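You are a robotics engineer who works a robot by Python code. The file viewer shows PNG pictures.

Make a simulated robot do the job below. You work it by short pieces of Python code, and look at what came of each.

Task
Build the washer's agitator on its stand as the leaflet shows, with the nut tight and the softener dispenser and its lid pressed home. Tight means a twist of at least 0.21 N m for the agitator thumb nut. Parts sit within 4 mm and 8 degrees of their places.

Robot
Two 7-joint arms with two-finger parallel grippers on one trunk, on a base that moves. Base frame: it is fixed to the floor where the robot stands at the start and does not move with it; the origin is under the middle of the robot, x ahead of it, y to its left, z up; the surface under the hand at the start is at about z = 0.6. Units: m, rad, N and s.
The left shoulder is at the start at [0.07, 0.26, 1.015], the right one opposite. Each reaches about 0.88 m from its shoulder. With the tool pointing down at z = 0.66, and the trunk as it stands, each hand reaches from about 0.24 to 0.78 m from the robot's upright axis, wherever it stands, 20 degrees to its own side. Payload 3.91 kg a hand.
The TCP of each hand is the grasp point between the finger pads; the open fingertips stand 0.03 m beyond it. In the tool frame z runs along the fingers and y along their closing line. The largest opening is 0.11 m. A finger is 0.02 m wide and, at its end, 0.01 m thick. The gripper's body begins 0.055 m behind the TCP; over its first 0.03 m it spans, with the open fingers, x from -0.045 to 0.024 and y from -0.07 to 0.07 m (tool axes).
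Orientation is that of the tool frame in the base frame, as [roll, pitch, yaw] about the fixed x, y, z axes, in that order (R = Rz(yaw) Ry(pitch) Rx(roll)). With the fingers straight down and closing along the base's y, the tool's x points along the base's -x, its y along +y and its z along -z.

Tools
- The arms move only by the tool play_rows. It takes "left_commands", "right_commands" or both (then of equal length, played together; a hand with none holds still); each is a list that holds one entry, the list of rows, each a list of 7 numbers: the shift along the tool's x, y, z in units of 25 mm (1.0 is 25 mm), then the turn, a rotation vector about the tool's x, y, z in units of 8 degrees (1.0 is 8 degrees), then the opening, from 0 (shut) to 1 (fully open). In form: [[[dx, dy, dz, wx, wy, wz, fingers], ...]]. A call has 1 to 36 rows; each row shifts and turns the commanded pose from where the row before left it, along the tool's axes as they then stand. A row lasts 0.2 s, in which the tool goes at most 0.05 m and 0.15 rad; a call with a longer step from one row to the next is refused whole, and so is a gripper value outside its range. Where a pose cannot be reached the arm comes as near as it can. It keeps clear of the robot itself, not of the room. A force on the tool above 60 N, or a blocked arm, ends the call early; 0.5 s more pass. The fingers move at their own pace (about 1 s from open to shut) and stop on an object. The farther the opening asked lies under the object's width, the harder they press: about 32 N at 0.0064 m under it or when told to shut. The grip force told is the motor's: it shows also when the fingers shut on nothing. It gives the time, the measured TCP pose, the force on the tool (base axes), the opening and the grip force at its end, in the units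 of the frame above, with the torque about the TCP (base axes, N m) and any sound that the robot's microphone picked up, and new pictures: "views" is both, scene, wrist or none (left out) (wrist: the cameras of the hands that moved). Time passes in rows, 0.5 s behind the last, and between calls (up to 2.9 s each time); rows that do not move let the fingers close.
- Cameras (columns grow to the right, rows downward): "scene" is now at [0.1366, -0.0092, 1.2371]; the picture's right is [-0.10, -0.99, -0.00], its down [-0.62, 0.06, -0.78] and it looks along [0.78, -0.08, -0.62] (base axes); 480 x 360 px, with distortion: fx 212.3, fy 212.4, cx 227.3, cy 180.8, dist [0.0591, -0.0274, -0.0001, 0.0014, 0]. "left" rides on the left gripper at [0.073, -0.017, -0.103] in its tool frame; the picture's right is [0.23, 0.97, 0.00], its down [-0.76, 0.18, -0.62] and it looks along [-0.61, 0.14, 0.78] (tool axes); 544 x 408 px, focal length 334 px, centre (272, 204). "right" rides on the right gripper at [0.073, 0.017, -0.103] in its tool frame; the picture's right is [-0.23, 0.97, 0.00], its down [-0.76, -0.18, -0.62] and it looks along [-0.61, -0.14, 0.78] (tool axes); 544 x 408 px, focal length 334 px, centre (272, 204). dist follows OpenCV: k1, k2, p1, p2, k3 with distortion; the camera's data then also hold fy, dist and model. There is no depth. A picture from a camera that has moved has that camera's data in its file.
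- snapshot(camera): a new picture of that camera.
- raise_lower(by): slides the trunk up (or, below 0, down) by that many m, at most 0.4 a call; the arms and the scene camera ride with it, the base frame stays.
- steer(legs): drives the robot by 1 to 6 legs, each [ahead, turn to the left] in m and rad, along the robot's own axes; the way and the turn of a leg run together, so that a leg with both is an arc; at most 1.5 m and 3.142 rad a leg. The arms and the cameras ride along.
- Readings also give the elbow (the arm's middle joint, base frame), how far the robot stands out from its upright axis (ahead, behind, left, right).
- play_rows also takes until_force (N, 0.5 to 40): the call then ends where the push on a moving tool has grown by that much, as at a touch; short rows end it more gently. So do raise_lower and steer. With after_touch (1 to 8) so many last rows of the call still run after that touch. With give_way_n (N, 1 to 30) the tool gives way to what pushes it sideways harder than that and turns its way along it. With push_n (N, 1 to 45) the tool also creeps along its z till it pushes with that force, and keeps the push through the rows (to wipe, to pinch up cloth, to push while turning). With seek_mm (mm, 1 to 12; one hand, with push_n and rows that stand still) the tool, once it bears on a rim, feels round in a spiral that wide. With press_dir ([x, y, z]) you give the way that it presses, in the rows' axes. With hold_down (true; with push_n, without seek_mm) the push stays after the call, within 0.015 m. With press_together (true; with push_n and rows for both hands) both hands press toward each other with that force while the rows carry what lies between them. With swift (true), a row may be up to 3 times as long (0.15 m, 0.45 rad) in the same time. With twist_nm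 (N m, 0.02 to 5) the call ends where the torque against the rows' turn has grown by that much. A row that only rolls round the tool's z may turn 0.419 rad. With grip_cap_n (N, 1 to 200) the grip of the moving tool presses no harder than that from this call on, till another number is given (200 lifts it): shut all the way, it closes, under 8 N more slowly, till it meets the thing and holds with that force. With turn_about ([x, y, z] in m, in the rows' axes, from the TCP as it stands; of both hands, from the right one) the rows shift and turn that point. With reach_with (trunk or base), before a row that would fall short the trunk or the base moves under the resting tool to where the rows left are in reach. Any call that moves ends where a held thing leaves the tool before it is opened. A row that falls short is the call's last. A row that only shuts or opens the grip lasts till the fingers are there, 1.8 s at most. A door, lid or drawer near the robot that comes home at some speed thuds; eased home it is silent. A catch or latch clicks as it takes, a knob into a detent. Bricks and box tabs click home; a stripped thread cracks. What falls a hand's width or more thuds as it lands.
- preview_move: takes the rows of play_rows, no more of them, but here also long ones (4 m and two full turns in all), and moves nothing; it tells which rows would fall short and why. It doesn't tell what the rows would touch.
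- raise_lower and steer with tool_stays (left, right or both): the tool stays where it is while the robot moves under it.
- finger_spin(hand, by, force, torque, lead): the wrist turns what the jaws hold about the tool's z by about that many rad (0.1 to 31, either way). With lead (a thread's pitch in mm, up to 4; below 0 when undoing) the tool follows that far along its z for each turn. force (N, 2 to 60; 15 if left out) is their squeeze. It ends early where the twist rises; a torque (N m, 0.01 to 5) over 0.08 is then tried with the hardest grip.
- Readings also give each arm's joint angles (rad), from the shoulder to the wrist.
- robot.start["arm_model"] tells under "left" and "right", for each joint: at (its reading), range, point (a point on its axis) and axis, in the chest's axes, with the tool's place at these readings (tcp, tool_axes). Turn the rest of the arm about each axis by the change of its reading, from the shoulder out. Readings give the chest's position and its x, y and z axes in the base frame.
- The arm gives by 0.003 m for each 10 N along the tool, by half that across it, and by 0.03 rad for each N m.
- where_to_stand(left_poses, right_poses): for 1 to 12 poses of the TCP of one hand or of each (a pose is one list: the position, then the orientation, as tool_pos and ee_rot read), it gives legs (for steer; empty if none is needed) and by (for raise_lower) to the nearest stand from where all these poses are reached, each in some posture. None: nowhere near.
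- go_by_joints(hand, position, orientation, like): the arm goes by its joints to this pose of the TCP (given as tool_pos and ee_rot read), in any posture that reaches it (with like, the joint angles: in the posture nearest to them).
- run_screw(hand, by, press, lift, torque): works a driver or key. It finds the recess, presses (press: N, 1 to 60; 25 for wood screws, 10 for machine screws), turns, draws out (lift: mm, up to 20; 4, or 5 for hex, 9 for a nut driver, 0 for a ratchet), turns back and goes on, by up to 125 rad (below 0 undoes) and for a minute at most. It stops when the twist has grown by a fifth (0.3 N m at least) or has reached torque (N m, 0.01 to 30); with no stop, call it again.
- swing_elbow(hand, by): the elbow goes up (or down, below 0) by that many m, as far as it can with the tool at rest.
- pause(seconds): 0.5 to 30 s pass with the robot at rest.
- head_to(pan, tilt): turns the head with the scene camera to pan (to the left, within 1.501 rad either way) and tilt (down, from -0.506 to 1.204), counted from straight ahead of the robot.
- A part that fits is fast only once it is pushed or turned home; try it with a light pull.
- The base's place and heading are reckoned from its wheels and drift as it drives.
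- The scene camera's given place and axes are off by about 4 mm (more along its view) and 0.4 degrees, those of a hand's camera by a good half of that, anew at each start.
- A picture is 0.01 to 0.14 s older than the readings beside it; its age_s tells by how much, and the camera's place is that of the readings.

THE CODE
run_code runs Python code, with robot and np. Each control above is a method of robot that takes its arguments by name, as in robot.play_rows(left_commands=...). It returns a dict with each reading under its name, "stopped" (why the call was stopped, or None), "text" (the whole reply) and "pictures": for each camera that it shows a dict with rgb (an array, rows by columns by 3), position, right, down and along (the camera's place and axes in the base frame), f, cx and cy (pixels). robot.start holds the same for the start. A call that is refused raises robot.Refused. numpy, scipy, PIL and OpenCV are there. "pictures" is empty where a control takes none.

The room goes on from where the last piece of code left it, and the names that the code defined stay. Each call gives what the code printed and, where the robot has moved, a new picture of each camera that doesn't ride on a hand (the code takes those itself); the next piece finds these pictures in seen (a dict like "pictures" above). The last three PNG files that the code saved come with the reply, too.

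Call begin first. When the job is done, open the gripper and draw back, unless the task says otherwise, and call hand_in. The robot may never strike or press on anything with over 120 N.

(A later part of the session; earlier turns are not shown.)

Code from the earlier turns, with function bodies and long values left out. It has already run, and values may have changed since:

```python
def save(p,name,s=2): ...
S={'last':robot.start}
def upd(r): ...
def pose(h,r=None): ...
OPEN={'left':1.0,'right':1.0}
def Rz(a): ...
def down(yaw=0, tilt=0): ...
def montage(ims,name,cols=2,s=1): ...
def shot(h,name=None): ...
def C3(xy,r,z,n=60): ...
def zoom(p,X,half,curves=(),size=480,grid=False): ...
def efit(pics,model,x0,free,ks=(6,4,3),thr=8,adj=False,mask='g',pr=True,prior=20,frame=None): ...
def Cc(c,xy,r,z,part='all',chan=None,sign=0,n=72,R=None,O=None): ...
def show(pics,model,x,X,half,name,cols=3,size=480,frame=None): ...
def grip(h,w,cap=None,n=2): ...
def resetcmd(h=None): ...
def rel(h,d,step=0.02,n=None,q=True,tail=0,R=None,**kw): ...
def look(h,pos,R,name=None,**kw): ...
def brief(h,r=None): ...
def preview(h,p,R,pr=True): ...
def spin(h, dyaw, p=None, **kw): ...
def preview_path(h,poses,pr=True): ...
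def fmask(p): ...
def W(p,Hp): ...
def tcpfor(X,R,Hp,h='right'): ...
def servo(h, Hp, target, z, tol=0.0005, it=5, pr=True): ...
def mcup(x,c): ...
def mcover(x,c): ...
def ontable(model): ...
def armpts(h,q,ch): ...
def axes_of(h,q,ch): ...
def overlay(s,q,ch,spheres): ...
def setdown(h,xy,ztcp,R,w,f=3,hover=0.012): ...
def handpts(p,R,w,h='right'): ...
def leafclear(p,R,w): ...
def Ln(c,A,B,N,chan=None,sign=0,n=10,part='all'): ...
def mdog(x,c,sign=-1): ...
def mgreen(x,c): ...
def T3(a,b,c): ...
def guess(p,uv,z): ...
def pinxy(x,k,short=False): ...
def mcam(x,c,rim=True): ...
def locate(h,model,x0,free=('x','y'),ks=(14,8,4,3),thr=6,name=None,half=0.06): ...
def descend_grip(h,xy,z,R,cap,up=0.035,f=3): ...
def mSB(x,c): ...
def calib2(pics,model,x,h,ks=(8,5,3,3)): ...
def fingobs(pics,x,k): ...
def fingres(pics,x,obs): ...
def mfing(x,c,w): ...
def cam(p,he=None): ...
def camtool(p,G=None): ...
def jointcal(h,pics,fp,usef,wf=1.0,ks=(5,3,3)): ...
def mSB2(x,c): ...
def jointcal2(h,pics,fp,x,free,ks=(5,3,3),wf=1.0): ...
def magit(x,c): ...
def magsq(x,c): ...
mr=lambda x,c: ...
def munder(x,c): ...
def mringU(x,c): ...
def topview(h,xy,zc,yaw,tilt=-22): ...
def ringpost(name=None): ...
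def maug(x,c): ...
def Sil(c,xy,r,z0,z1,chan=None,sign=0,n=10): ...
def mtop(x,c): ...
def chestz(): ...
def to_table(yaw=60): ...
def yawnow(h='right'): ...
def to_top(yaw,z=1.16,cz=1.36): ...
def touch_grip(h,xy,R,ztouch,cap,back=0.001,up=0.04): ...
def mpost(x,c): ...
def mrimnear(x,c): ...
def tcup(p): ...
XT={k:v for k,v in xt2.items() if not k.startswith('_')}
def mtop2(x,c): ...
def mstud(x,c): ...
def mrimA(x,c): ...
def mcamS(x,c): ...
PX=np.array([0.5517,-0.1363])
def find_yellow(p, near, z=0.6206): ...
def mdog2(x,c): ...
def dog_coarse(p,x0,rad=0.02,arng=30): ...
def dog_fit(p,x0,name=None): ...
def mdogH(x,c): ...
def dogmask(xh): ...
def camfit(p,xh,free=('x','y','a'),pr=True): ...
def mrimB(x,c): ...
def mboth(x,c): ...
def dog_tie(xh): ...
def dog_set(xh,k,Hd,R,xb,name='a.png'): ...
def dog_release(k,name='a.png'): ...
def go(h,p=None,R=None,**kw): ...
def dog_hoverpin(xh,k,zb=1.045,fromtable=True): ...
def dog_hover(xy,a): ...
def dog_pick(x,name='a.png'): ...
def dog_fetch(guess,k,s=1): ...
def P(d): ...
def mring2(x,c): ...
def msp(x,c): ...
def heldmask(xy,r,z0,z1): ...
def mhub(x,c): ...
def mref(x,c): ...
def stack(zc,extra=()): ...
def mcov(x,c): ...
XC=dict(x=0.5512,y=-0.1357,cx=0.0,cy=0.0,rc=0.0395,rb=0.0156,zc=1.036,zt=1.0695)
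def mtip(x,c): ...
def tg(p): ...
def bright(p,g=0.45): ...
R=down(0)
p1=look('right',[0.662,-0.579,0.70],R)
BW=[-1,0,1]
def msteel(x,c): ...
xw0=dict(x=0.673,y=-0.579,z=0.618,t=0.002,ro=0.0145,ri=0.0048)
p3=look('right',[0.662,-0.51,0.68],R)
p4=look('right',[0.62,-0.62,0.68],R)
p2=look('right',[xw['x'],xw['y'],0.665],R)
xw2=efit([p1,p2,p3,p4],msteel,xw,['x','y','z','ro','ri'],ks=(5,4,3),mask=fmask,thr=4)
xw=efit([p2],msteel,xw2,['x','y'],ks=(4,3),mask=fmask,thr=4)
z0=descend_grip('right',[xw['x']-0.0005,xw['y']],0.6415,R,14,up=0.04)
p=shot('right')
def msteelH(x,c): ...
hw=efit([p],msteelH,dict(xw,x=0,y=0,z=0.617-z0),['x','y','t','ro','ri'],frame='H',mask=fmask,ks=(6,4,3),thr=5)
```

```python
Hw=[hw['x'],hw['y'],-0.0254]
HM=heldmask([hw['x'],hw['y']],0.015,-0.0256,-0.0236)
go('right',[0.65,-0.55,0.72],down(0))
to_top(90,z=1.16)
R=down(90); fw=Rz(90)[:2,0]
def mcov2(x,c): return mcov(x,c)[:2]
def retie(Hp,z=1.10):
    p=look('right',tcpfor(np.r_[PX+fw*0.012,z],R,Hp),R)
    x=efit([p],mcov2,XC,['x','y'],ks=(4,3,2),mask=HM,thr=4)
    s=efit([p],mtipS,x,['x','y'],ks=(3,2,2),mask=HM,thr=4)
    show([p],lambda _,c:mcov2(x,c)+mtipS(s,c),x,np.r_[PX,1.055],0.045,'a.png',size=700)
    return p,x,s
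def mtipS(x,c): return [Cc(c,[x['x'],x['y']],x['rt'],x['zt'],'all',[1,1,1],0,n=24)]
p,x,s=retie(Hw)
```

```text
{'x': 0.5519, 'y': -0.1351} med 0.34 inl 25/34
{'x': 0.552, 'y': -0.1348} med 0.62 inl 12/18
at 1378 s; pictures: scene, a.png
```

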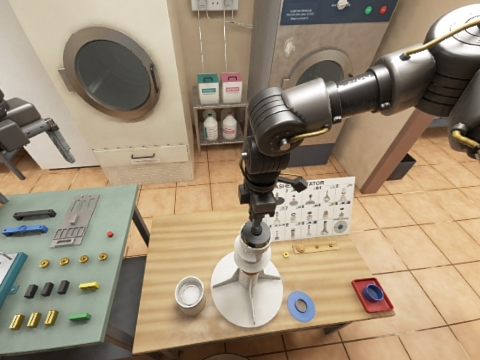

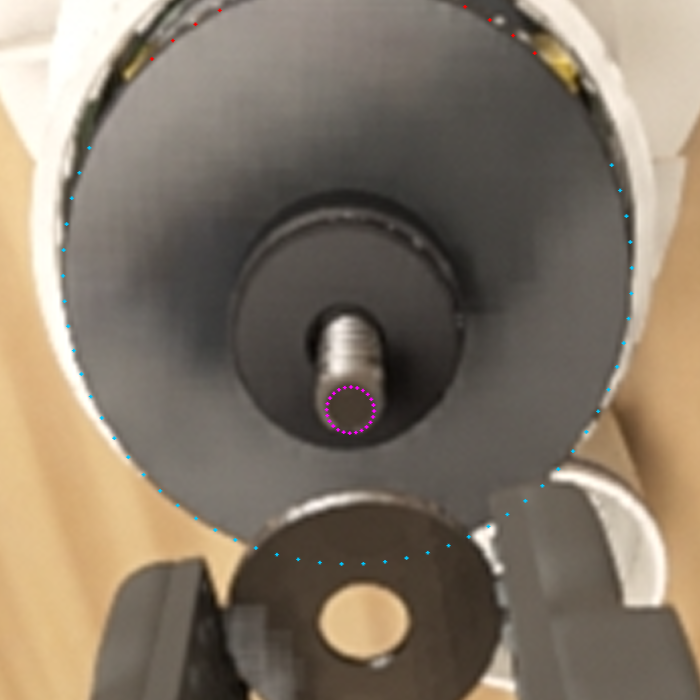

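```python
def tg(p):
    x=efit([p],lambda x,c:mcov(x,c)[:3],XC,['x','y'],ks=(4,3,2),mask=HM,thr=4,pr=False); S['lastfit']=x; return np.array([x['x'],x['y']])
print(tg(p))
d=tg(p)-W(p,Hw)[:2]
rel('right',np.r_[d,1.076-W(p,Hw)[2]],n=5,tail=1)
p,d=servo('right',Hw,tg,1.0745,tol=0.0004,it=7); print(S['lastfit']['_n'])
show([p],lambda x,c:mcov(x,c)[:3]+mtip(x,c),S['lastfit'],np.r_[PX,1.06],0.05,'a.png',size=600)
r=rel('right',[0,0,-0.012],n=12,until_force=2,q=False)
p=shot('right'); print(W(p,Hw),tg(p)); show([p],msteelH,hw,[0,0,-0.024],0.02,'b.png',size=600,frame='H')
```

```text
[ 0.5519 -0.1358]
  servo [ 1.34 -0.85  0.38]
  servo [ 1.1  -0.22  0.61]
  servo [-0.21 -0.4  -0.41]
  servo [ 0.75  0.71 -0.73]
  servo [-0.96 -0.59  0.17]
  servo [-0.47  0.56  0.47]
  servo [-0.54  0.63  0.55]
46
right p [ 0.5517 -0.1363  1.0889] z [ 0.001  0.002 -1.   ] yaw 89.8 F [1.0, -0.1, -0.8] T [0.0, -0.01, 0.01] w 0.0295 11.9 | stop:  | 
[ 0.552  -0.1373  1.063 ] [ 0.5517 -0.1371]
at 1387 s; pictures: scene, a.png, b.png
```

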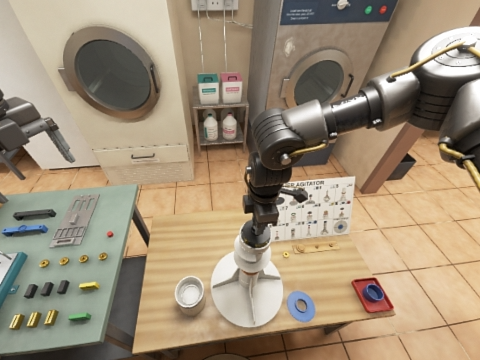

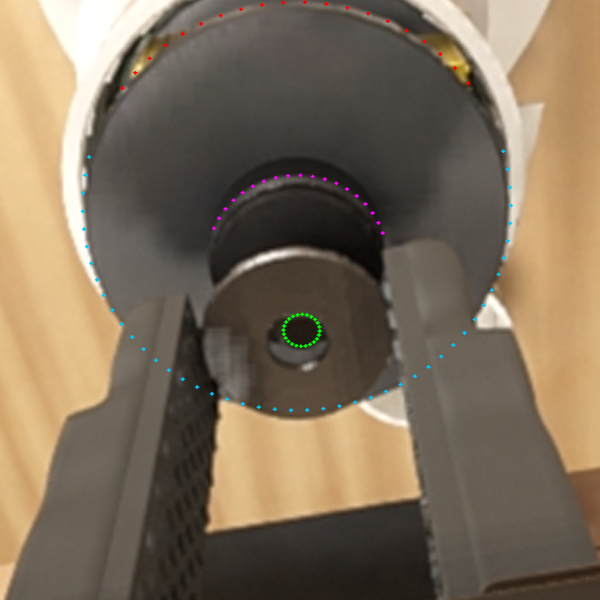

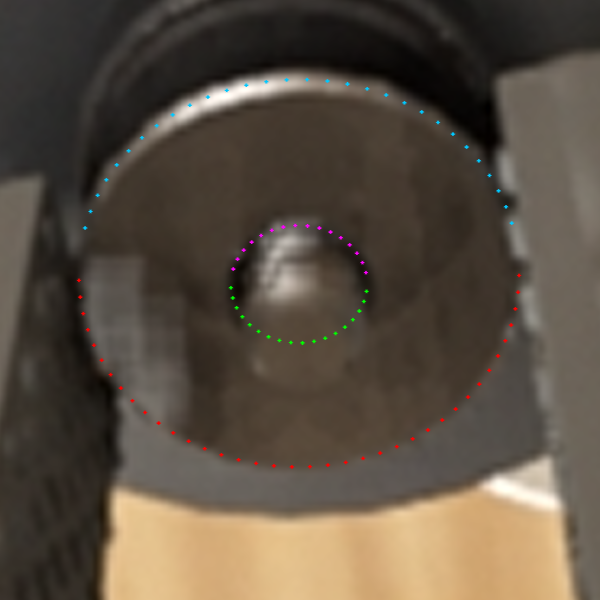

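```python
r=rel('right',[0,0,-0.014],n=14,until_force=2.5,q=False)
p=shot('right'); print(W(p,Hw),tg(p))
grip('right',0.042,n=3); brief('right')
rel('right',[0,0,0.012],n=3); 
p=look('right',np.r_[PX,1.115],down(90)); print(tg(p))
show([p],mcov2,S['lastfit'],np.r_[PX,1.05],0.035,'a.png',size=600)
go('right',np.r_[PX+[0,-0.125],1.13],down(90)); grip('right',0.09)
Rs=down(90,38); ps=np.r_[PX+[0,-0.10],1.06]
p=look('right',ps,Rs)
x0=dict(x=0.5518,y=-0.1362)
a=zoom(p,np.r_[PX,1.05],0.04,(),700)[::-1,::-1]; b=zoom(p,np.r_[PX,1.05],0.04,[C3([0.5518,-0.1362],0.0148,z,30) for z in (1.0473,1.0523)]+[C3([0.5518,-0.1362],0.004,1.071,12)],700)[::-1,::-1]
montage([a,b],'b.png')
```

```text
right p [ 0.5518 -0.1374  1.0818] z [ 0.001  0.001 -1.   ] yaw 89.9 F [-0.3, 0.9, 1.0] T [-0.01, 0.0, 0.01] w 0.0295 12.2 | stop: stopped in row 8 (right hand): the force on the tool changed by as much as was asked; the commanded pose now lies on the row's line, as far along as the tool got | 
[ 0.552  -0.1379  1.0564] [ 0.5517 -0.1372]
right p [ 0.5522 -0.1374  1.0818] z [ 0.001  0.001 -1.   ] yaw 89.8 F [-0.06, -0.22, 0.01] T [-0.03, 0.01, -0.03] w 0.0425 0.1 | stop:  | 
[ 0.5517 -0.1368]
at 1398 s; pictures: scene, a.png, b.png
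```

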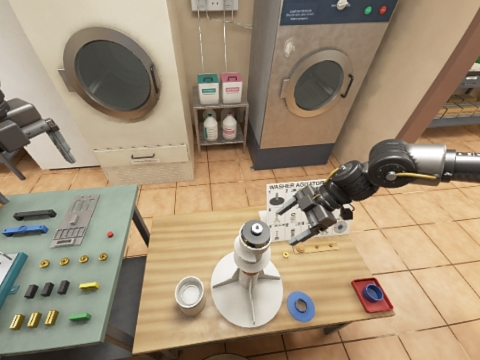

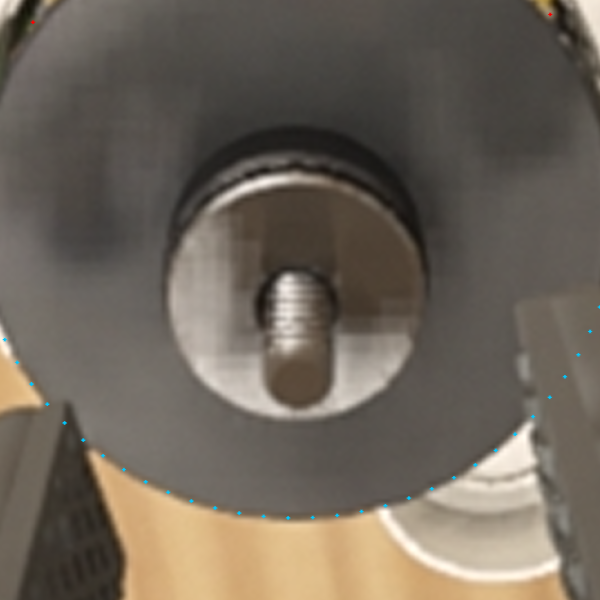

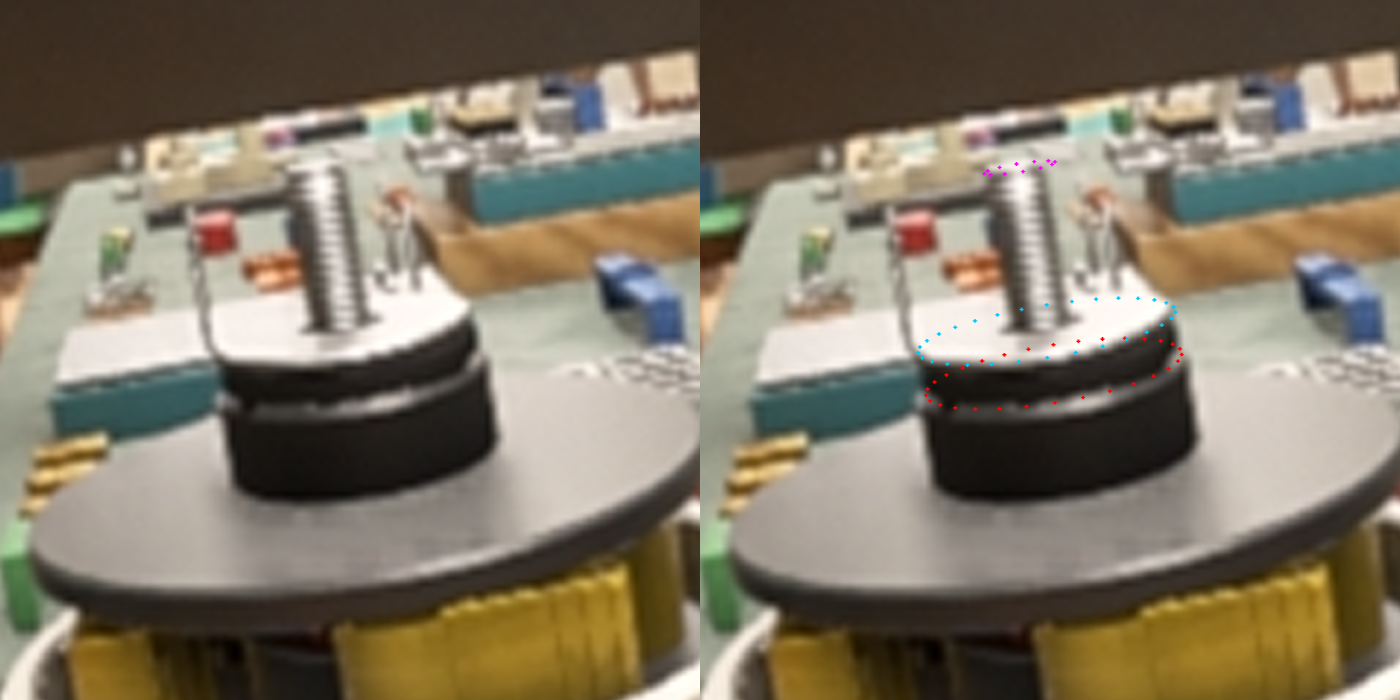

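```python
go('right',np.r_[PX+[0,-0.13],1.15],down(90))
to_table(20); grip('right',0.05)
R=down(15)
go('right',[0.60,-0.38,0.76],R)
p1=look('right',[0.645,-0.35,0.70],R); save(p1,'b.png')
montage([zoom(p1,[0.655,-0.348,0.607],0.03,(),600)],'a.png',cols=1)
```

```text
at 1413 s; pictures: scene, b.png, a.png
```

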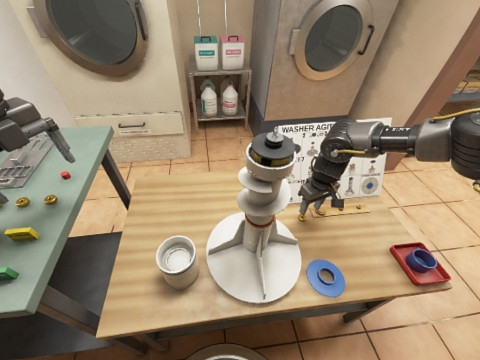

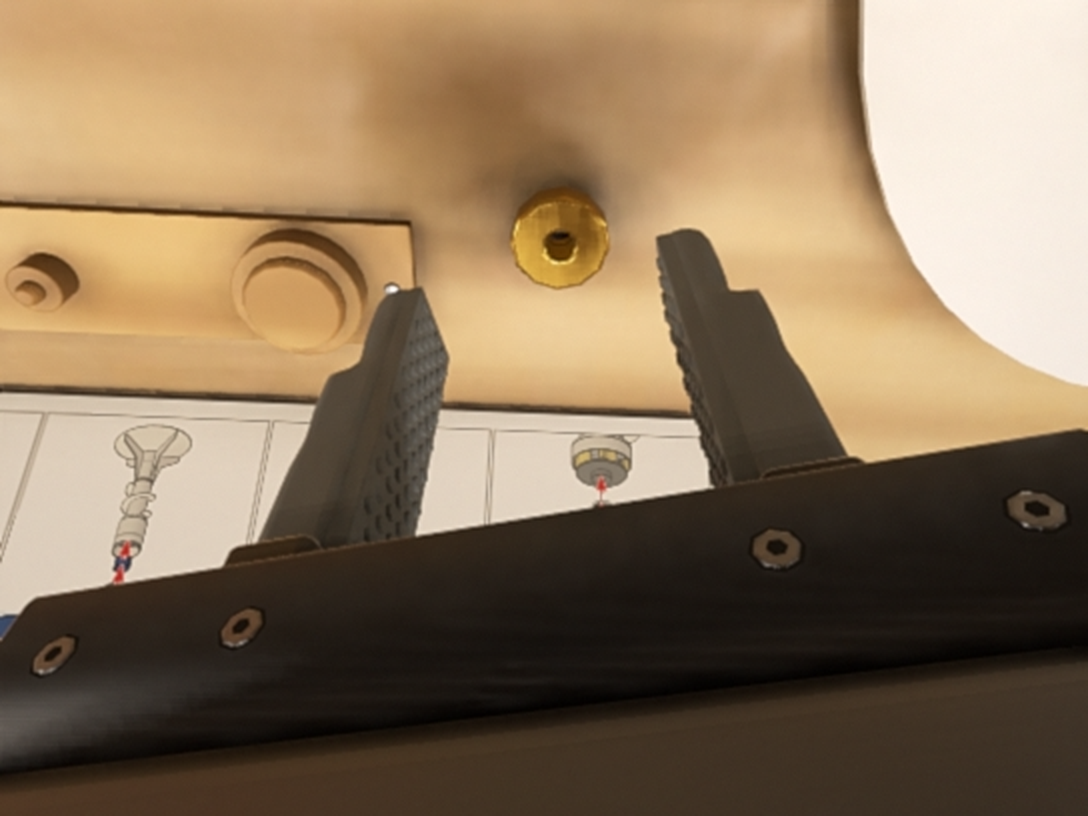

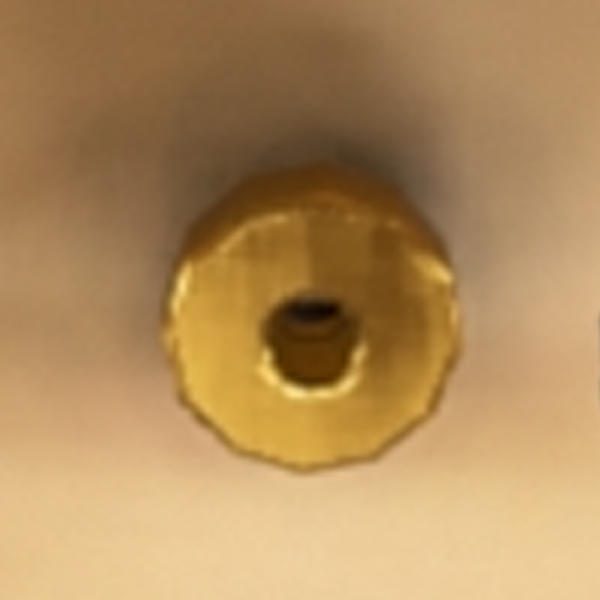

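```python
def mnut(x,c):
    out=[]; O=np.array([x['x'],x['y'],0.]); hf=x['rf']*np.tan(np.radians(15))
    for k in range(12):
        Rk=Rz(x['a']+30*k); N=Rk[:,0]
        for zz,part in ((x['z'],'far'),(x['z']-x['t'],'near')):
            out.append(Ln(c,O+Rk@[x['rf'],-0.75*hf,zz],O+Rk@[x['rf'],0.75*hf,zz],N,x.get('ch',[0,0,1]),1,n=5,part=part))
    out.append(Cc(c,O[:2],x['ri'],x['z'],'near',[1,1,0],1,n=24))
    return out
best=None
for a in (0,10,20):
    x=efit([p1],ontable(mnut),dict(x=0.655,y=-0.347,z=0.612,t=0.012,rf=0.014,ri=0.0048,a=a),['x','y','a','rf'],ks=(8,4,3),mask=fmask,thr=4)
    if best is None or x['_n']>best['_n']: best=x
xn=best
p2=look('right',[xn['x'],xn['y'],0.662],R)
xn=efit([p2],ontable(mnut),xn,['x','y','a','rf','z','ri'],ks=(5,3,2),mask=fmask,thr=4)
show([p1,p2],ontable(mnut),xn,[xn['x'],xn['y'],0.607],0.022,'a.png',size=600)
```

```text
{'x': 0.6575, 'y': -0.3468, 'a': 11.8585, 'rf': 0.0141} med 0.33 inl 60/71
{'x': 0.6575, 'y': -0.3468, 'a': 13.9845, 'rf': 0.014} med 0.26 inl 56/64
{'x': 0.6575, 'y': -0.3468, 'a': 14.4876, 'rf': 0.014} med 0.25 inl 56/65
{'x': 0.6581, 'y': -0.3462, 'a': 13.5907, 'rf': 0.0138, 'z': 0.6119, 'ri': 0.005} med 0.19 inl 56/60
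at 1414 s; pictures: scene, a.png
```

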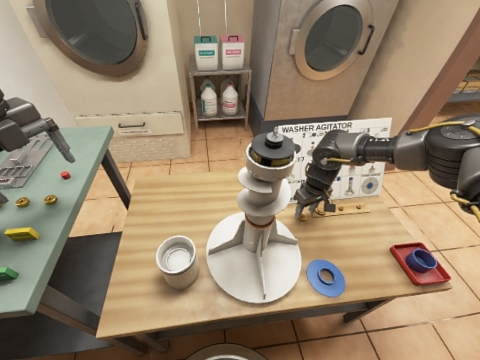

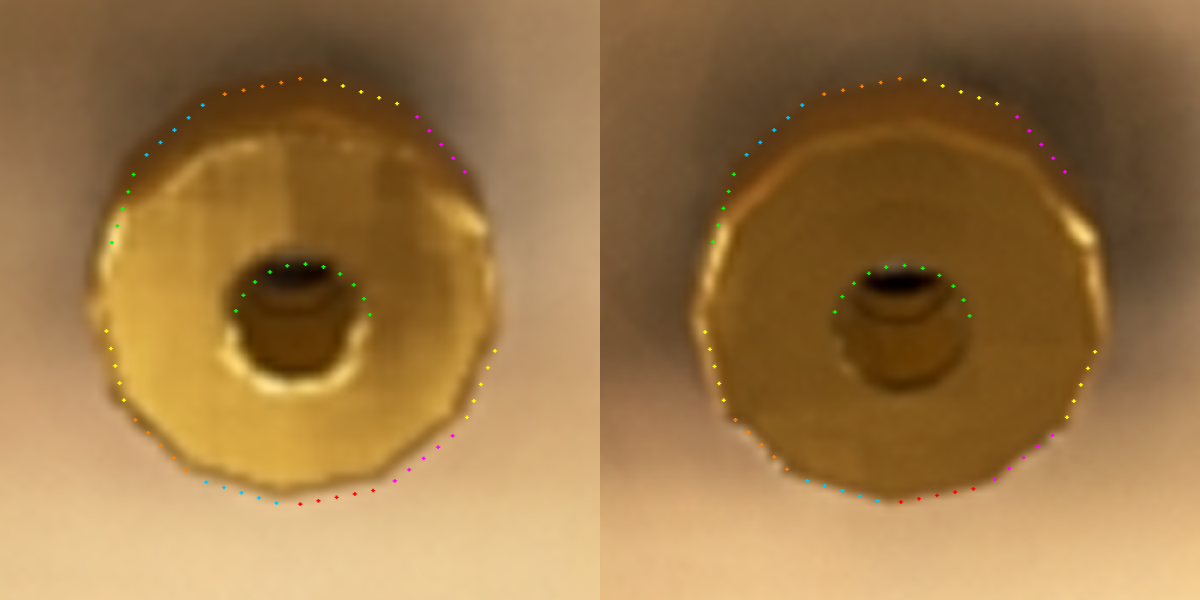

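```python
R=down(xn['a']); grip('right',0.042)
z0=descend_grip('right',[xn['x']-0.0002,xn['y']-0.0002],0.6325,R,20,up=0.04)
p=shot('right'); save(p,'b.png')
hn=efit([p],mnut,dict(xn,x=0,y=0,a=0,z=0.612-z0,t=0.012),['x','y','a'],frame='H',mask=fmask,ks=(6,4,3),thr=4)
show([p],mnut,hn,[0,0,-0.026],0.025,'c.png',size=600,frame='H')
```

```text
right p [ 0.6587 -0.346   0.635 ] z [ 0.001 -0.002 -1.   ] yaw 13.7 F [-0.1, -0.14, 0.09] T [0.02, 0.01, -0.01] w 0.0275 18.5 | stop:  | 
{'x': -0.0004, 'y': -0.0003, 'a': 6.4272} med 0.27 inl 35/47
at 1420 s; pictures: scene, b.png, c.png
```

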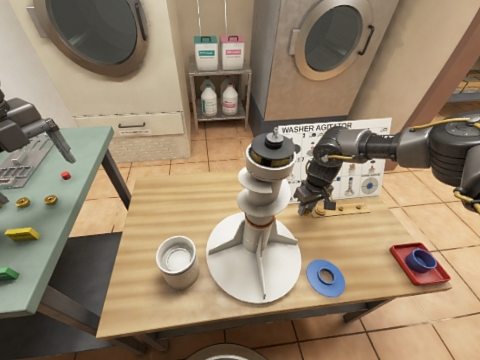

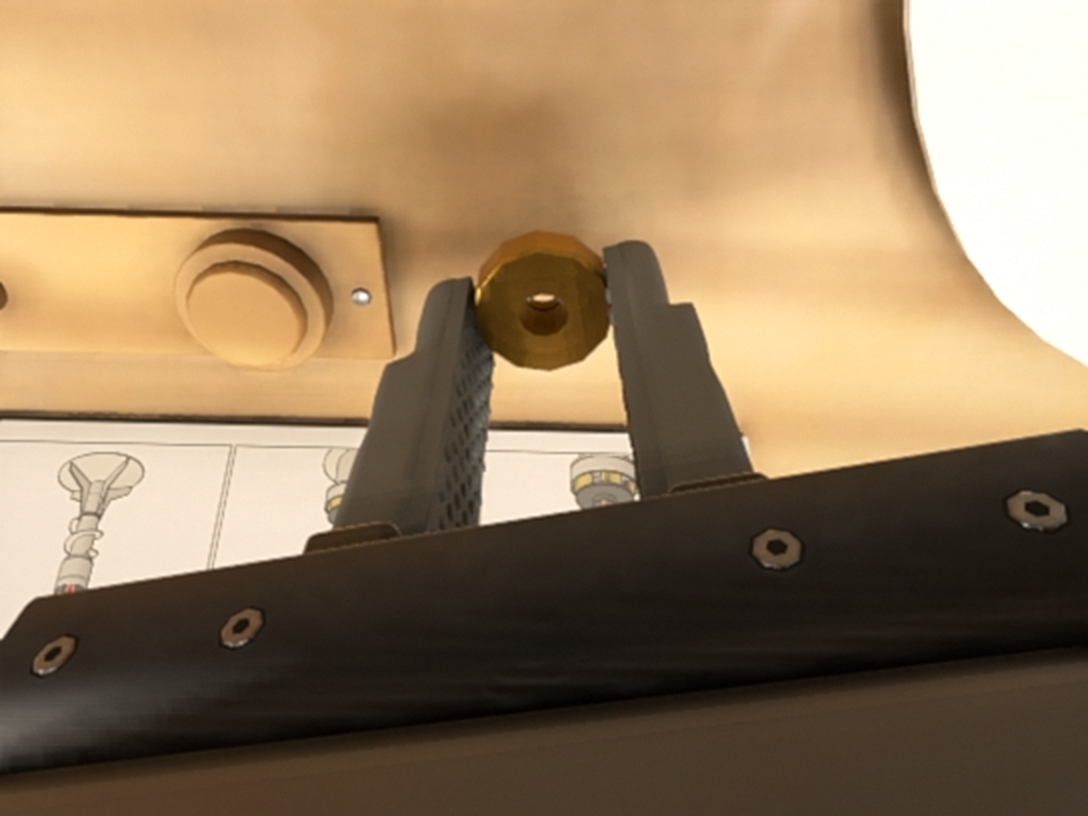

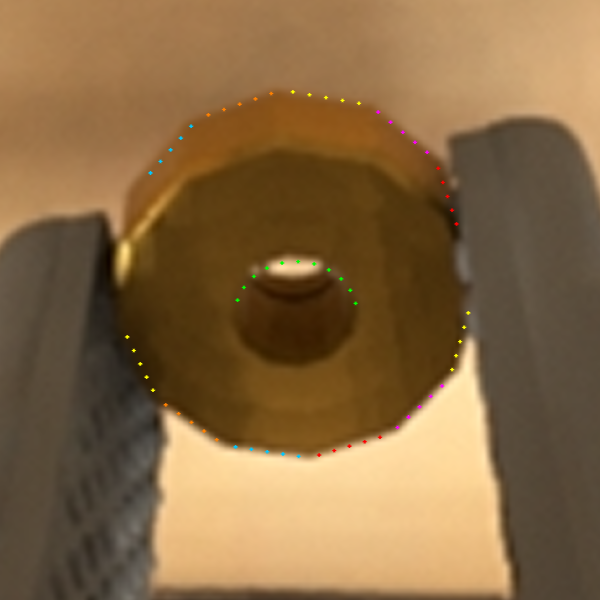

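```python
Hn=[-0.0005,-0.0001,-0.035]
HM=heldmask([hn['x'],hn['y']],0.0145,-0.035,-0.023)
go('right',[0.62,-0.40,0.74],down(15))
to_top(300,z=1.17)
R=down(300); fw=Rz(300)[:2,0]
p,x,s=retie(Hn,1.105); print(tg(p)); print(S['last']['right_joint angles'])
```

```text
{'x': 0.5517, 'y': -0.1354} med 0.21 inl 27/32
{'x': 0.5521, 'y': -0.1355} med 0.52 inl 10/15
[ 0.5516 -0.1353]
[2.009, 0.197, -2.039, 1.953, -1.066, 0.265, -2.094]
at 1441 s; pictures: scene, a.png
```

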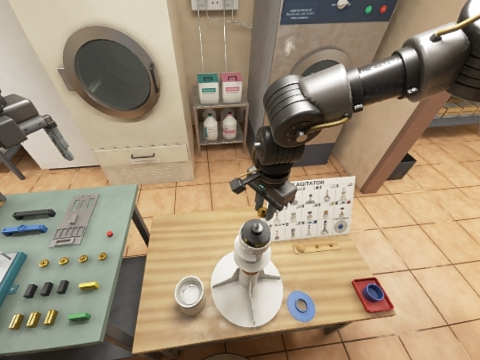

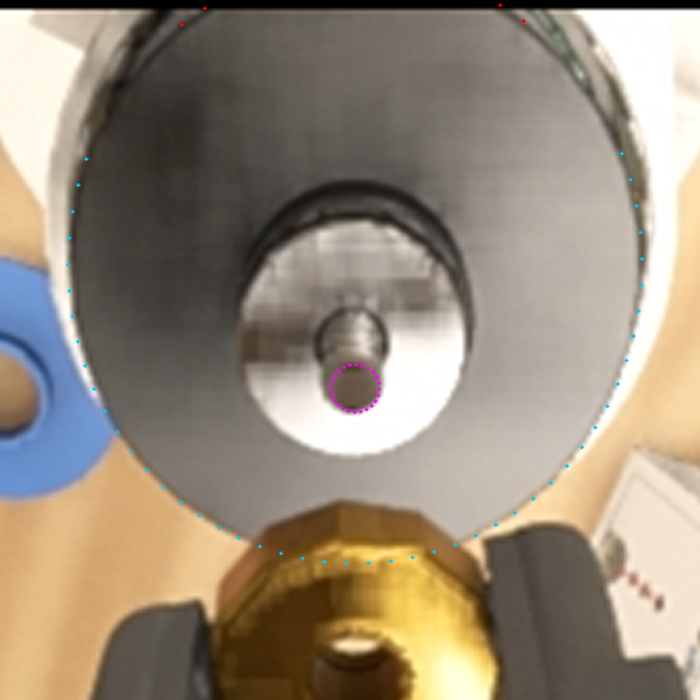

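```python
d=tg(p)-W(p,Hn)[:2]
rel('right',np.r_[d,1.076-W(p,Hn)[2]],n=5,tail=1)
p,d=servo('right',Hn,tg,1.0745,tol=0.0004,it=8); print(S['lastfit']['_n'])
show([p],lambda x,c:mcov(x,c)[:3]+mtip(x,c),S['lastfit'],np.r_[PX,1.06],0.05,'a.png',size=600)
r=rel('right',[0,0,-0.014],n=14,until_force=2.5,q=False)
p=shot('right'); print(W(p,Hn),tg(p)); show([p],mnut,hn,[0,0,-0.026],0.022,'b.png',size=600,frame='H')
```

```text
servo [ 1.02 -1.75 -1.36]
  servo [-0.27  0.49 -0.91]
  servo [ 0.05 -0.9  -0.47]
  servo [-0.59  0.4  -0.19]
  servo [ 0.22 -1.26 -0.48]
  servo [-0.07  2.03 -0.12]
  servo [-0.17 -0.46 -0.98]
  servo [ 0.16 -0.32 -0.8 ]
43
right p [ 0.5513 -0.1353  1.1057] z [-0.003  0.    -1.   ] yaw -59.8 F [0.3, 0.7, 0.0] T [-0.08, 0.02, 0.03] w 0.0275 18.7 | stop: stopped in row 7 (right hand): the force on the tool changed by as much as was asked; the commanded pose now lies on the row's line, as far along as the tool got | 
[ 0.5512 -0.1349  1.0708] [ 0.5515 -0.1347]
at 1450 s; pictures: scene, a.png, b.png
```

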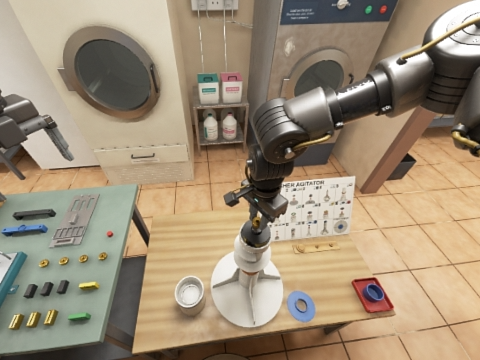

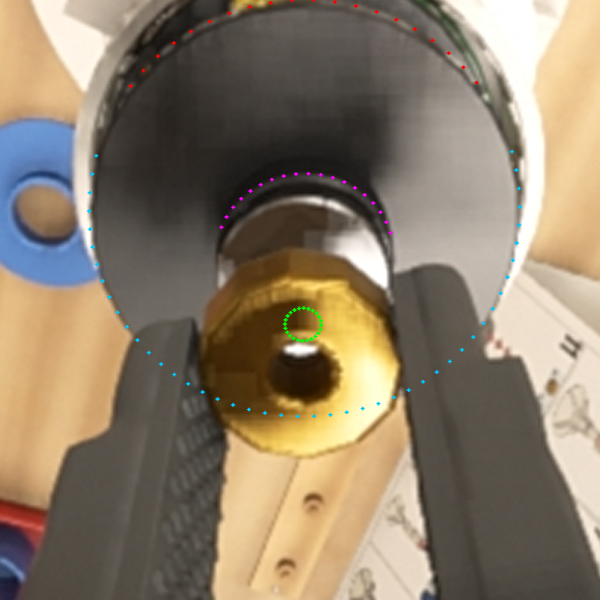

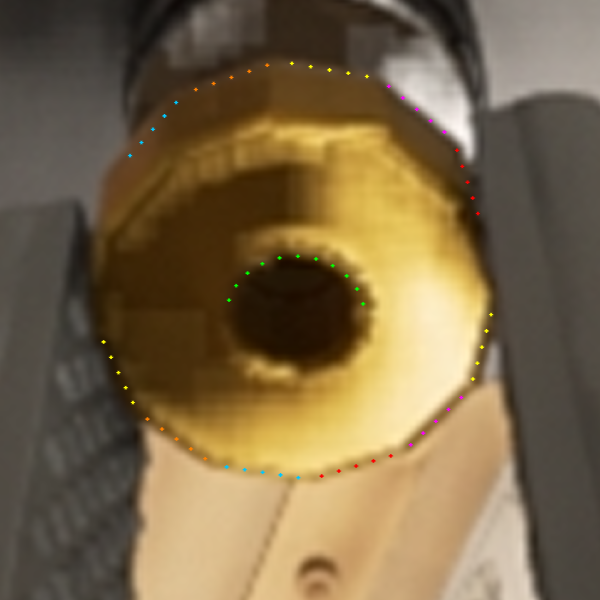

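```python
grip('right',0.0,cap=30,n=2)
def turn(deg,push=None,step=10,about=(0,0,0),**kw):
    # deg>0: clockwise from above (positive about the tool's z)
    n=int(np.ceil(abs(deg)/step)); rows=[[0,0,0,0,0,deg/n/8,OPEN['right']]]*n
    if push: kw['push_n']=push
    if any(about): kw['turn_about']=list(about)
    r=upd(robot.play_rows(right_commands=[rows],**kw)); resetcmd('right'); brief('right'); return r
r=upd(robot.play_rows(right_commands=[[[0,0,0,0,0,0,0]]*6],push_n=4)); resetcmd('right'); brief('right'); print(r['text'])
p=shot('right'); print(W(p,Hn),tg(p))
r=turn(90,push=4,about=(0.0005,0,0),twist_nm=0.15)
p=shot('right'); print(W(p,Hn),tg(p)); show([p],mnut,hn,[0,0,-0.026],0.03,'b.png',size=600,frame='H')
```

```text
right p [ 0.5512 -0.1349  1.1058] z [-0.001 -0.    -1.   ] yaw -59.8 F [-0.17, -0.03, 2.29] T [-0.02, -0.03, 0.04] w 0.0272 30.9 | stop:  | 
time_s: 1451.5
left_tool_pos: [0.5808, 0.2983, 1.3121]
left_ee_rot: [3.14, 0.001, 0.906]
left_ft_force: [0.7, 0.7, -0.8]
left_mean force: [-0.06, 0.06, -0.04]
left_torque: [-0.01, -0.01, 0.04]
left_grip_width: 0.11
left_finger_force: 0.1
left_joint angles: [2.587, 0.799, -2.251, 2.093, -1.358, 0.625, 0.606]
left_elbow: [0.4191, 0.4885, 1.5858]
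right_tool_pos: [0.5515, -0.1353, 1.1063]
right_ee_rot: [3.142, 0.001, 2.097]
right_ft_force: [-0.1, -0.4, 2.8]
right_mean force: [-0.17, -0.03, 2.29]
right_torque: [-0.02, -0.03, 0.04]
right_grip_width: 0.0272
right_finger_force: 30.9
right_joint angles: [1.944, 0.148, -2.073, 1.943, -1.03, 0.194, -2.065]
right_elbow: [0.4925, -0.3355, 1.4826]
right joints allow a turn about the tool's z of: [5.061, -1.047]
trunk travel left (down, up): [-0.869, 0.071]
robot x, y, heading: [0.1113, 0.0155, -0.151]
stands out: [0.517, 0.284, 0.594, 0.363]
chest position: [0.1101, 0.0132, 1.3586]
chest axes: [[0.989, -0.148, 0.0001], [0.148, 0.989, -0.0002], [-0.0001, 0.0002, 1.0]]
head pan, tilt: [0.002, 0.799]
[ 0.5512 -0.1345  1.0709] [ 0.5514 -0.1345]
right p [ 0.5508 -0.1352  1.1048] z [ 0.004 -0.003 -1.   ] yaw -150.0 F [-0.7, 0.1, 5.6] T [-0.01, 0.01, 0.01] w 0.0272 31.5 | stop:  | 
[ 0.5517 -0.1347  1.0698] [ 0.5492 -0.1355]
at 1454 s; pictures: scene, b.png
```

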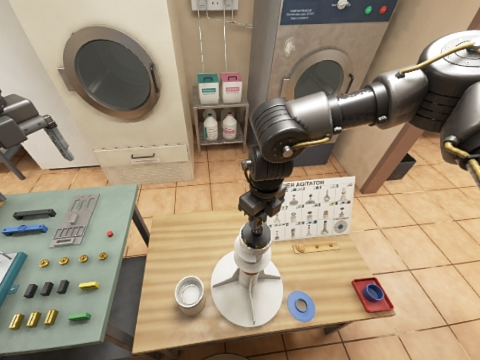

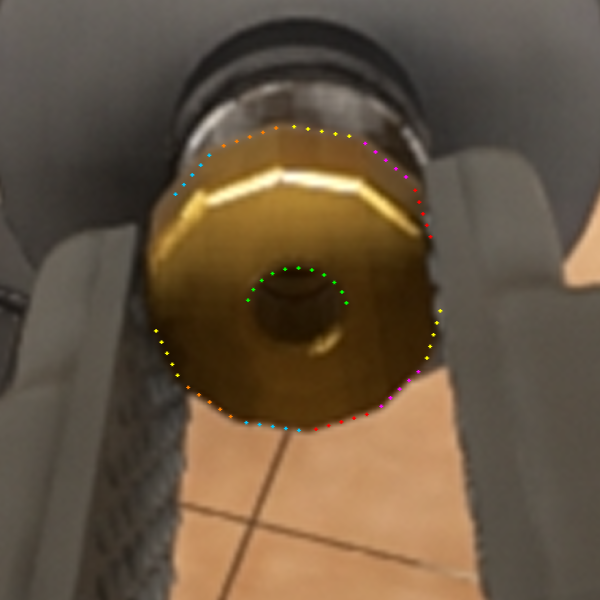

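```python
x=S['lastfit']; print(P(x))
x2=efit([p],lambda x,c:mcov(x,c)[:3],dict(XC,x=0.5515,y=-0.1348),['x','y'],ks=(2,2),mask=HM,thr=3)
montage([zoom(bright(p,0.7),np.r_[PX,1.05],0.052,[cv[0][cv[3]] for cv in mcov(xx,cam(p))[:3]],700) for xx in (x,x2)],'a.png')
```

```text
{'x': 0.5492, 'y': -0.1355, 'cx': 0.0005, 'cy': -0.0002, 'rc': 0.0396, 'rb': 0.0158, 'zc': 1.0355, 'zt': 1.071, 'rt': 0.0029, '_med': 0.1697, '_n': 45.0}
{'x': 0.5513, 'y': -0.1352} med 0.48 inl 18/32
at 1454 s; pictures: a.png
```

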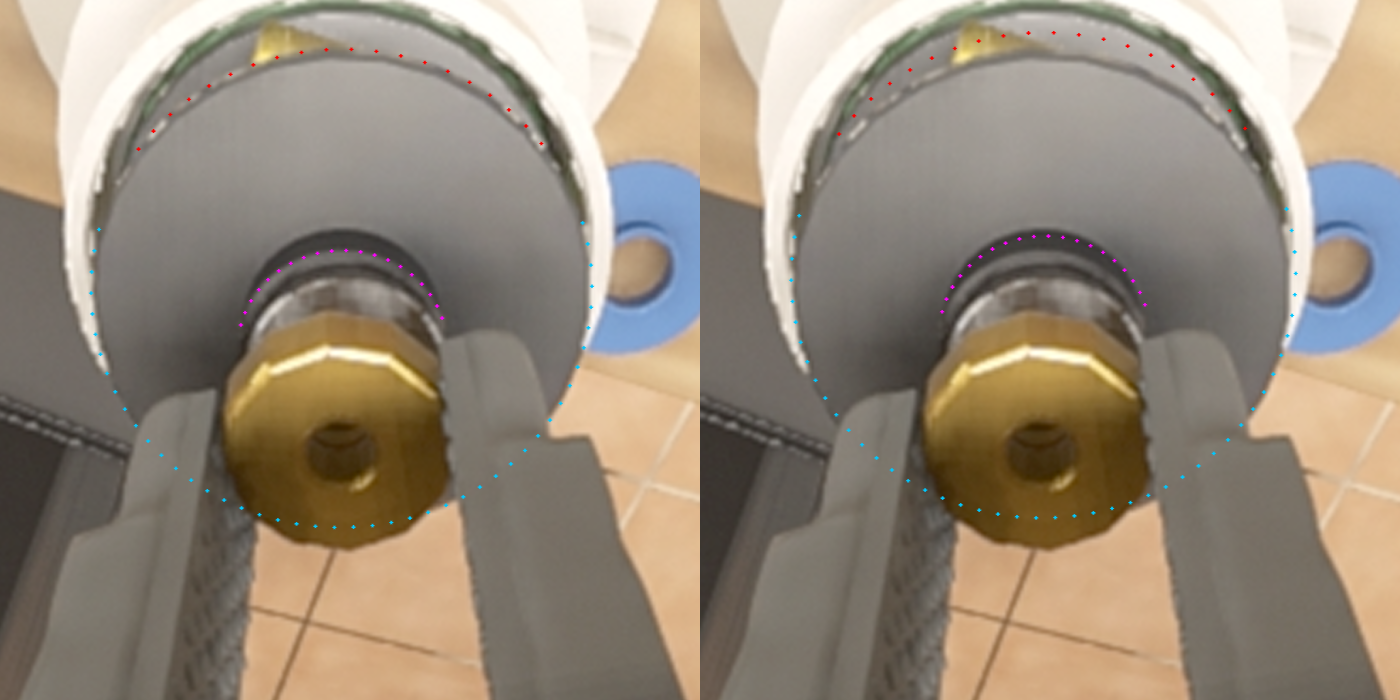

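```python
upd(robot.pause(seconds=0.6)); brief('right')
p=shot('right'); print(W(p,Hn),tg(p), p.get('age_s'))
xr2=efit([p],lambda x,c:mrimA(x,c)[:2],dict(XT,x=0.5505,y=-0.1355,dx=0.0017,dy=-0.0001),['x','y'],ks=(5,3,2),mask=HM,thr=5)
print(pose('right')[0], p['tp'], p['tR'][:,2])
show([p],lambda x,c:mcov(S['lastfit'],c)[:3]+mrimA(xr2,c)[:2],xr2,np.r_[PX,1.04],0.06,'a.png',size=700)
```

```text
right p [ 0.551  -0.1355  1.1048] z [ 0.004 -0.003 -1.   ] yaw -150.1 F [0.39, -0.18, 5.91] T [0.01, -0.02, 0.03] w 0.0272 31.9 | stop:  | 
[ 0.5518 -0.135   1.0699] [ 0.5494 -0.1357] 0.044
{'x': 0.549, 'y': -0.1351} med 0.16 inl 30/30
[ 0.5509 -0.1351  1.1046] [ 0.5513 -0.1352  1.1049] [ 0.004  -0.0025 -1.    ]
at 1454 s; pictures: scene, a.png
```

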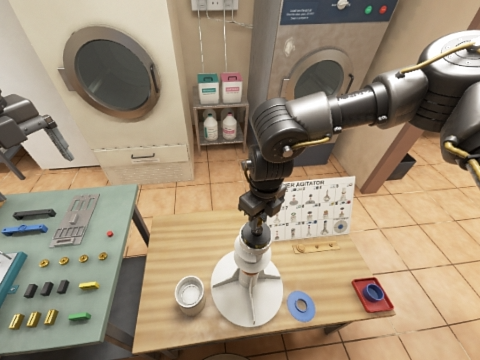

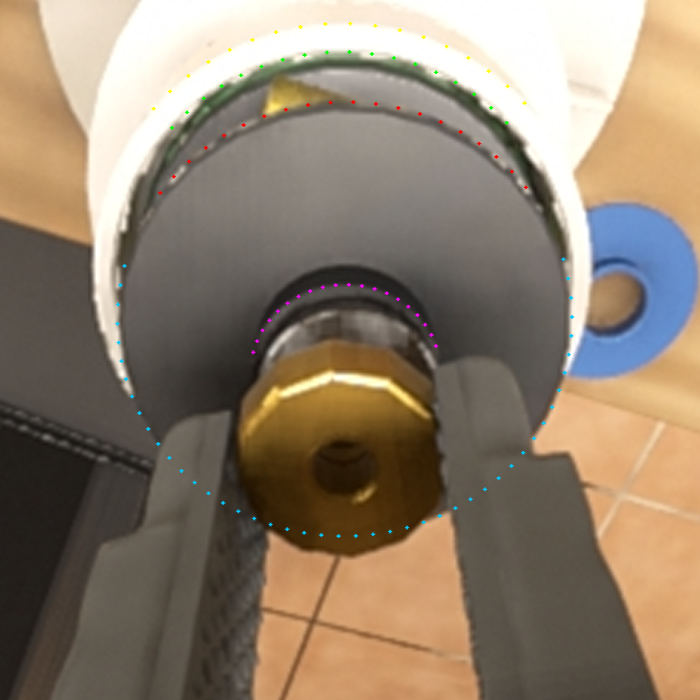

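```python
r=rel('right',[0,0,0.002],n=2,tail=2,q=False)
p=shot('right'); print(W(p,Hn),tg(p))
r=rel('right',[0,0,0.004],n=6,until_force=4,q=False)
upd(robot.pause(seconds=0.5)); brief('right')
p=shot('right'); print(W(p,Hn),tg(p))
hn2=efit([p],mnut,hn,['x','y','a'],frame='H',mask=fmask,ks=(3,2),thr=4)
show([p],lambda x,c:mcov(S['lastfit'],c)[:3],xr2,np.r_[PX,1.04],0.06,'a.png',size=600)
```

```text
right p [ 0.5511 -0.1365  1.1059] z [ 0.003 -0.002 -1.   ] yaw -149.9 F [0.72, 0.25, -0.36] T [0.04, -0.02, 0.02] w 0.0272 31.3 | stop:  | 
[ 0.5516 -0.1362  1.071 ] [ 0.5527 -0.1363]
right p [ 0.5522 -0.1334  1.1099] z [ 0.003 -0.003 -1.   ] yaw -149.8 F [0.0, -0.3, 0.0] T [0.0, 0.04, 0.03] w 0.0272 31.5 | stop:  | 
right p [ 0.5521 -0.1334  1.1099] z [ 0.003 -0.002 -1.   ] yaw -149.8 F [0.07, 0.28, -0.53] T [0.01, -0.03, 0.02] w 0.0272 31.5 | stop:  | 
[ 0.5524 -0.1334  1.0745] [ 0.5514 -0.1355]
{'x': -0.0002, 'y': -0.0003, 'a': 5.2305} med 0.36 inl 36/46
at 1457 s; pictures: scene, a.png
```

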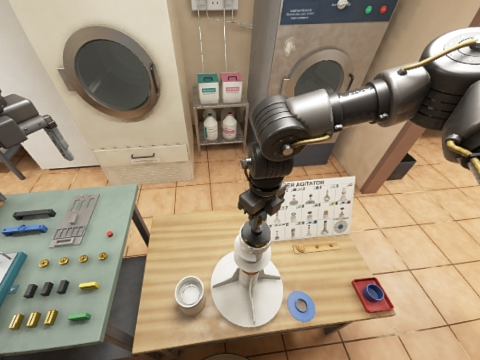

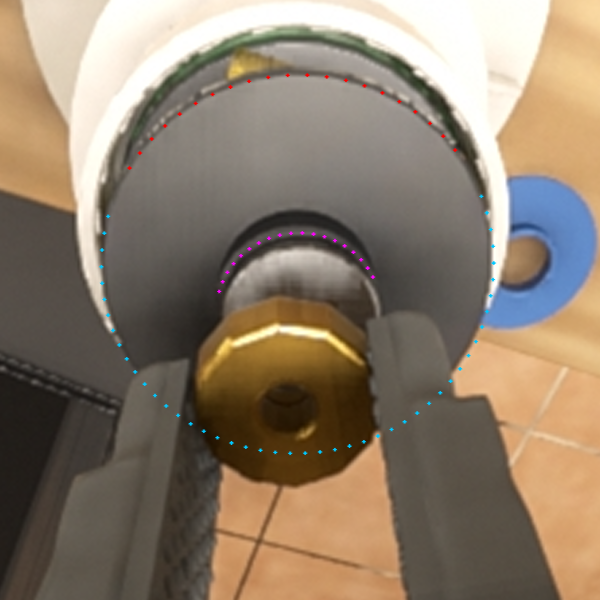

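```python
rel('right',[0,0,0.004],n=2)
spin('right',100)
R=down(310); go('right',tcpfor(np.r_[0.5515,-0.1352,1.076],R,Hn),R)
p,d=servo('right',Hn,tg,1.0735,tol=0.0005,it=8); print(S['lastfit']['_n'])
r=rel('right',[0,0,-0.010],n=10,until_force=2,q=False)
p=shot('right'); print(W(p,Hn),tg(p))
r=upd(robot.play_rows(right_commands=[[[0,0,0,0,0,0,0]]*5],push_n=6,seek_mm=2)); resetcmd('right'); brief('right')
p=shot('right'); print(W(p,Hn),tg(p)); show([p],mnut,hn,[0,0,-0.026],0.03,'b.png',size=600,frame='H')
```

```text
servo [ 0.58  0.16 -1.9 ]
  servo [ 0.27 -0.11 -0.84]
38
right p [ 0.553  -0.1343  1.1052] z [ 0.     0.002 -1.   ] yaw -49.9 F [0.0, 0.0, 0.4] T [-0.01, 0.01, 0.02] w 0.0272 31.0 | stop: stopped in row 6 (right hand): the force on the tool changed by as much as was asked; the commanded pose now lies on the row's line, as far along as the tool got | 
[ 0.5529 -0.1342  1.0702] [ 0.5525 -0.1344]
right p [ 0.5525 -0.1372  1.105 ] z [ 0.    -0.003 -1.   ] yaw -50.7 F [0.09, -0.02, 5.22] T [-0.01, -0.04, 0.01] w 0.0272 31.2 | stop:  | the right tool went since the first touch: [0.0002, -0.0014, 0.0]
[ 0.5523 -0.1368  1.0701] [ 0.5517 -0.1368]
at 1481 s; pictures: scene, b.png
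```

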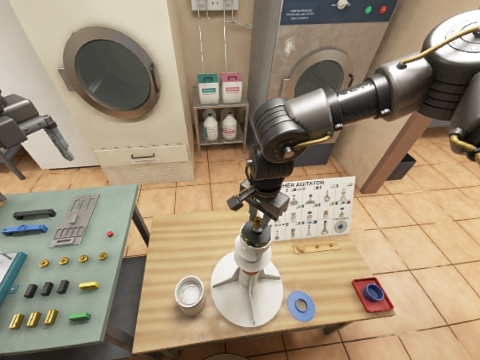

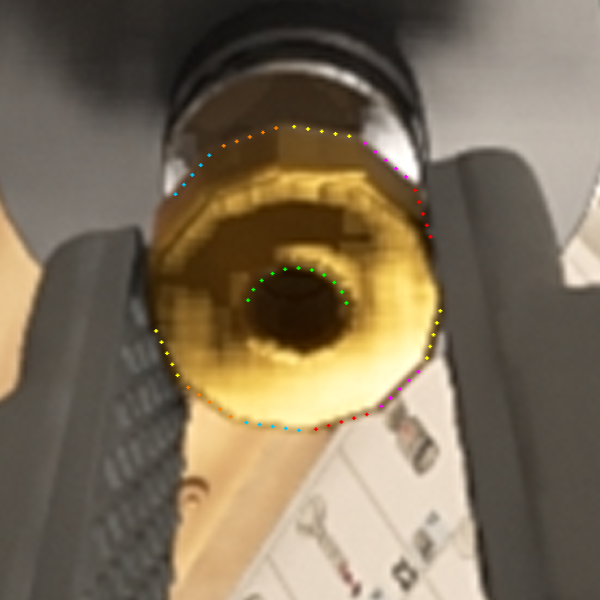

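```python
for i in range(3):
    r=turn(90,push=5,about=(0.0003,0,0),twist_nm=0.15)
    p=shot('right'); w=W(p,Hn); print(w,np.round((w[:2]-tg(p))*1e3,1),S['lastfit']['_n'])
    if r['stopped']: break
show([p],mnut,hn,[0,0,-0.026],0.03,'b.png',size=600,frame='H')
```

```text
right p [ 0.5524 -0.1385  1.1054] z [-0.003 -0.002 -1.   ] yaw -140.2 F [-0.2, -0.5, 5.1] T [0.02, 0.03, 0.02] w 0.0272 31.4 | stop:  | 
[ 0.553  -0.1378  1.071 ] [ 1.  -2.2] 43
right p [ 0.5523 -0.1379  1.1048] z [-0.004  0.    -1.   ] yaw 129.9 F [-0.6, -1.4, 3.0] T [0.02, 0.0, -0.02] w 0.0272 30.9 | stop:  | 
[ 0.5528 -0.1378  1.0702] [ 1.2 -1.2] 12
right p [ 0.5534 -0.1368  1.1059] z [-0.001 -0.001 -1.   ] yaw 39.8 F [-1.3, 0.9, 2.9] T [-0.03, 0.0, 0.02] w 0.0272 31.6 | stop:  | 
[ 0.5532 -0.1373  1.0707] [1.3 1.1] 17
at 1488 s; pictures: scene, b.png
```

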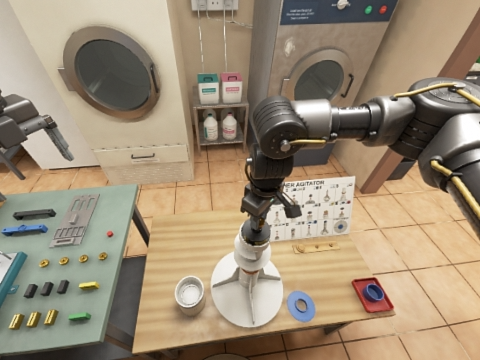

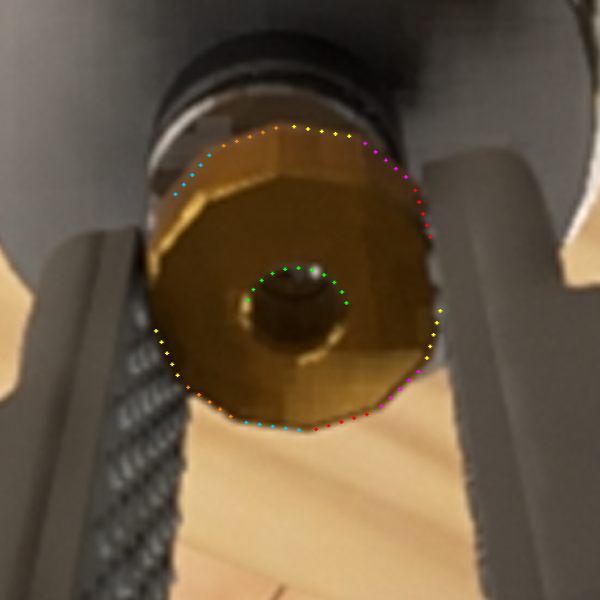

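```python
r=rel('right',[0,0,0.006],n=6,until_force=4,q=False)
assert not r['stopped']
R=down(180); spin('right',140); go('right',tcpfor(np.r_[0.5515,-0.1355,1.076],R,Hn),R)
p,d=servo('right',Hn,tg,1.075,tol=0.0005,it=6); print(S['lastfit']['_n'])
RL=down(-90,45); pl=np.r_[0.5515,-0.1355+0.115,1.075]
print(preview_path('left',[([0.56,0.10,1.22],down(-90,20)),(pl+[0,0.03,0.03],RL),(pl,RL)]))
```

```text
right p [ 0.5534 -0.1362  1.1092] z [-0.002 -0.002 -1.   ] yaw 40.1 F [-0.3, -0.8, -0.6] T [-0.01, 0.01, 0.04] w 0.0272 31.5 | stop:  | 
  servo [ 0.61 -0.38 -0.28]
  servo [0.01 1.1  0.68]
  servo [ 0.57  0.45 -0.41]
  servo [ 0.19 -0.82  0.23]
  servo [-0.   -0.8   0.42]
  servo [0.06 0.27 0.22]
38
8 every row is in reach
True
at 1498 s; pictures: scene
```

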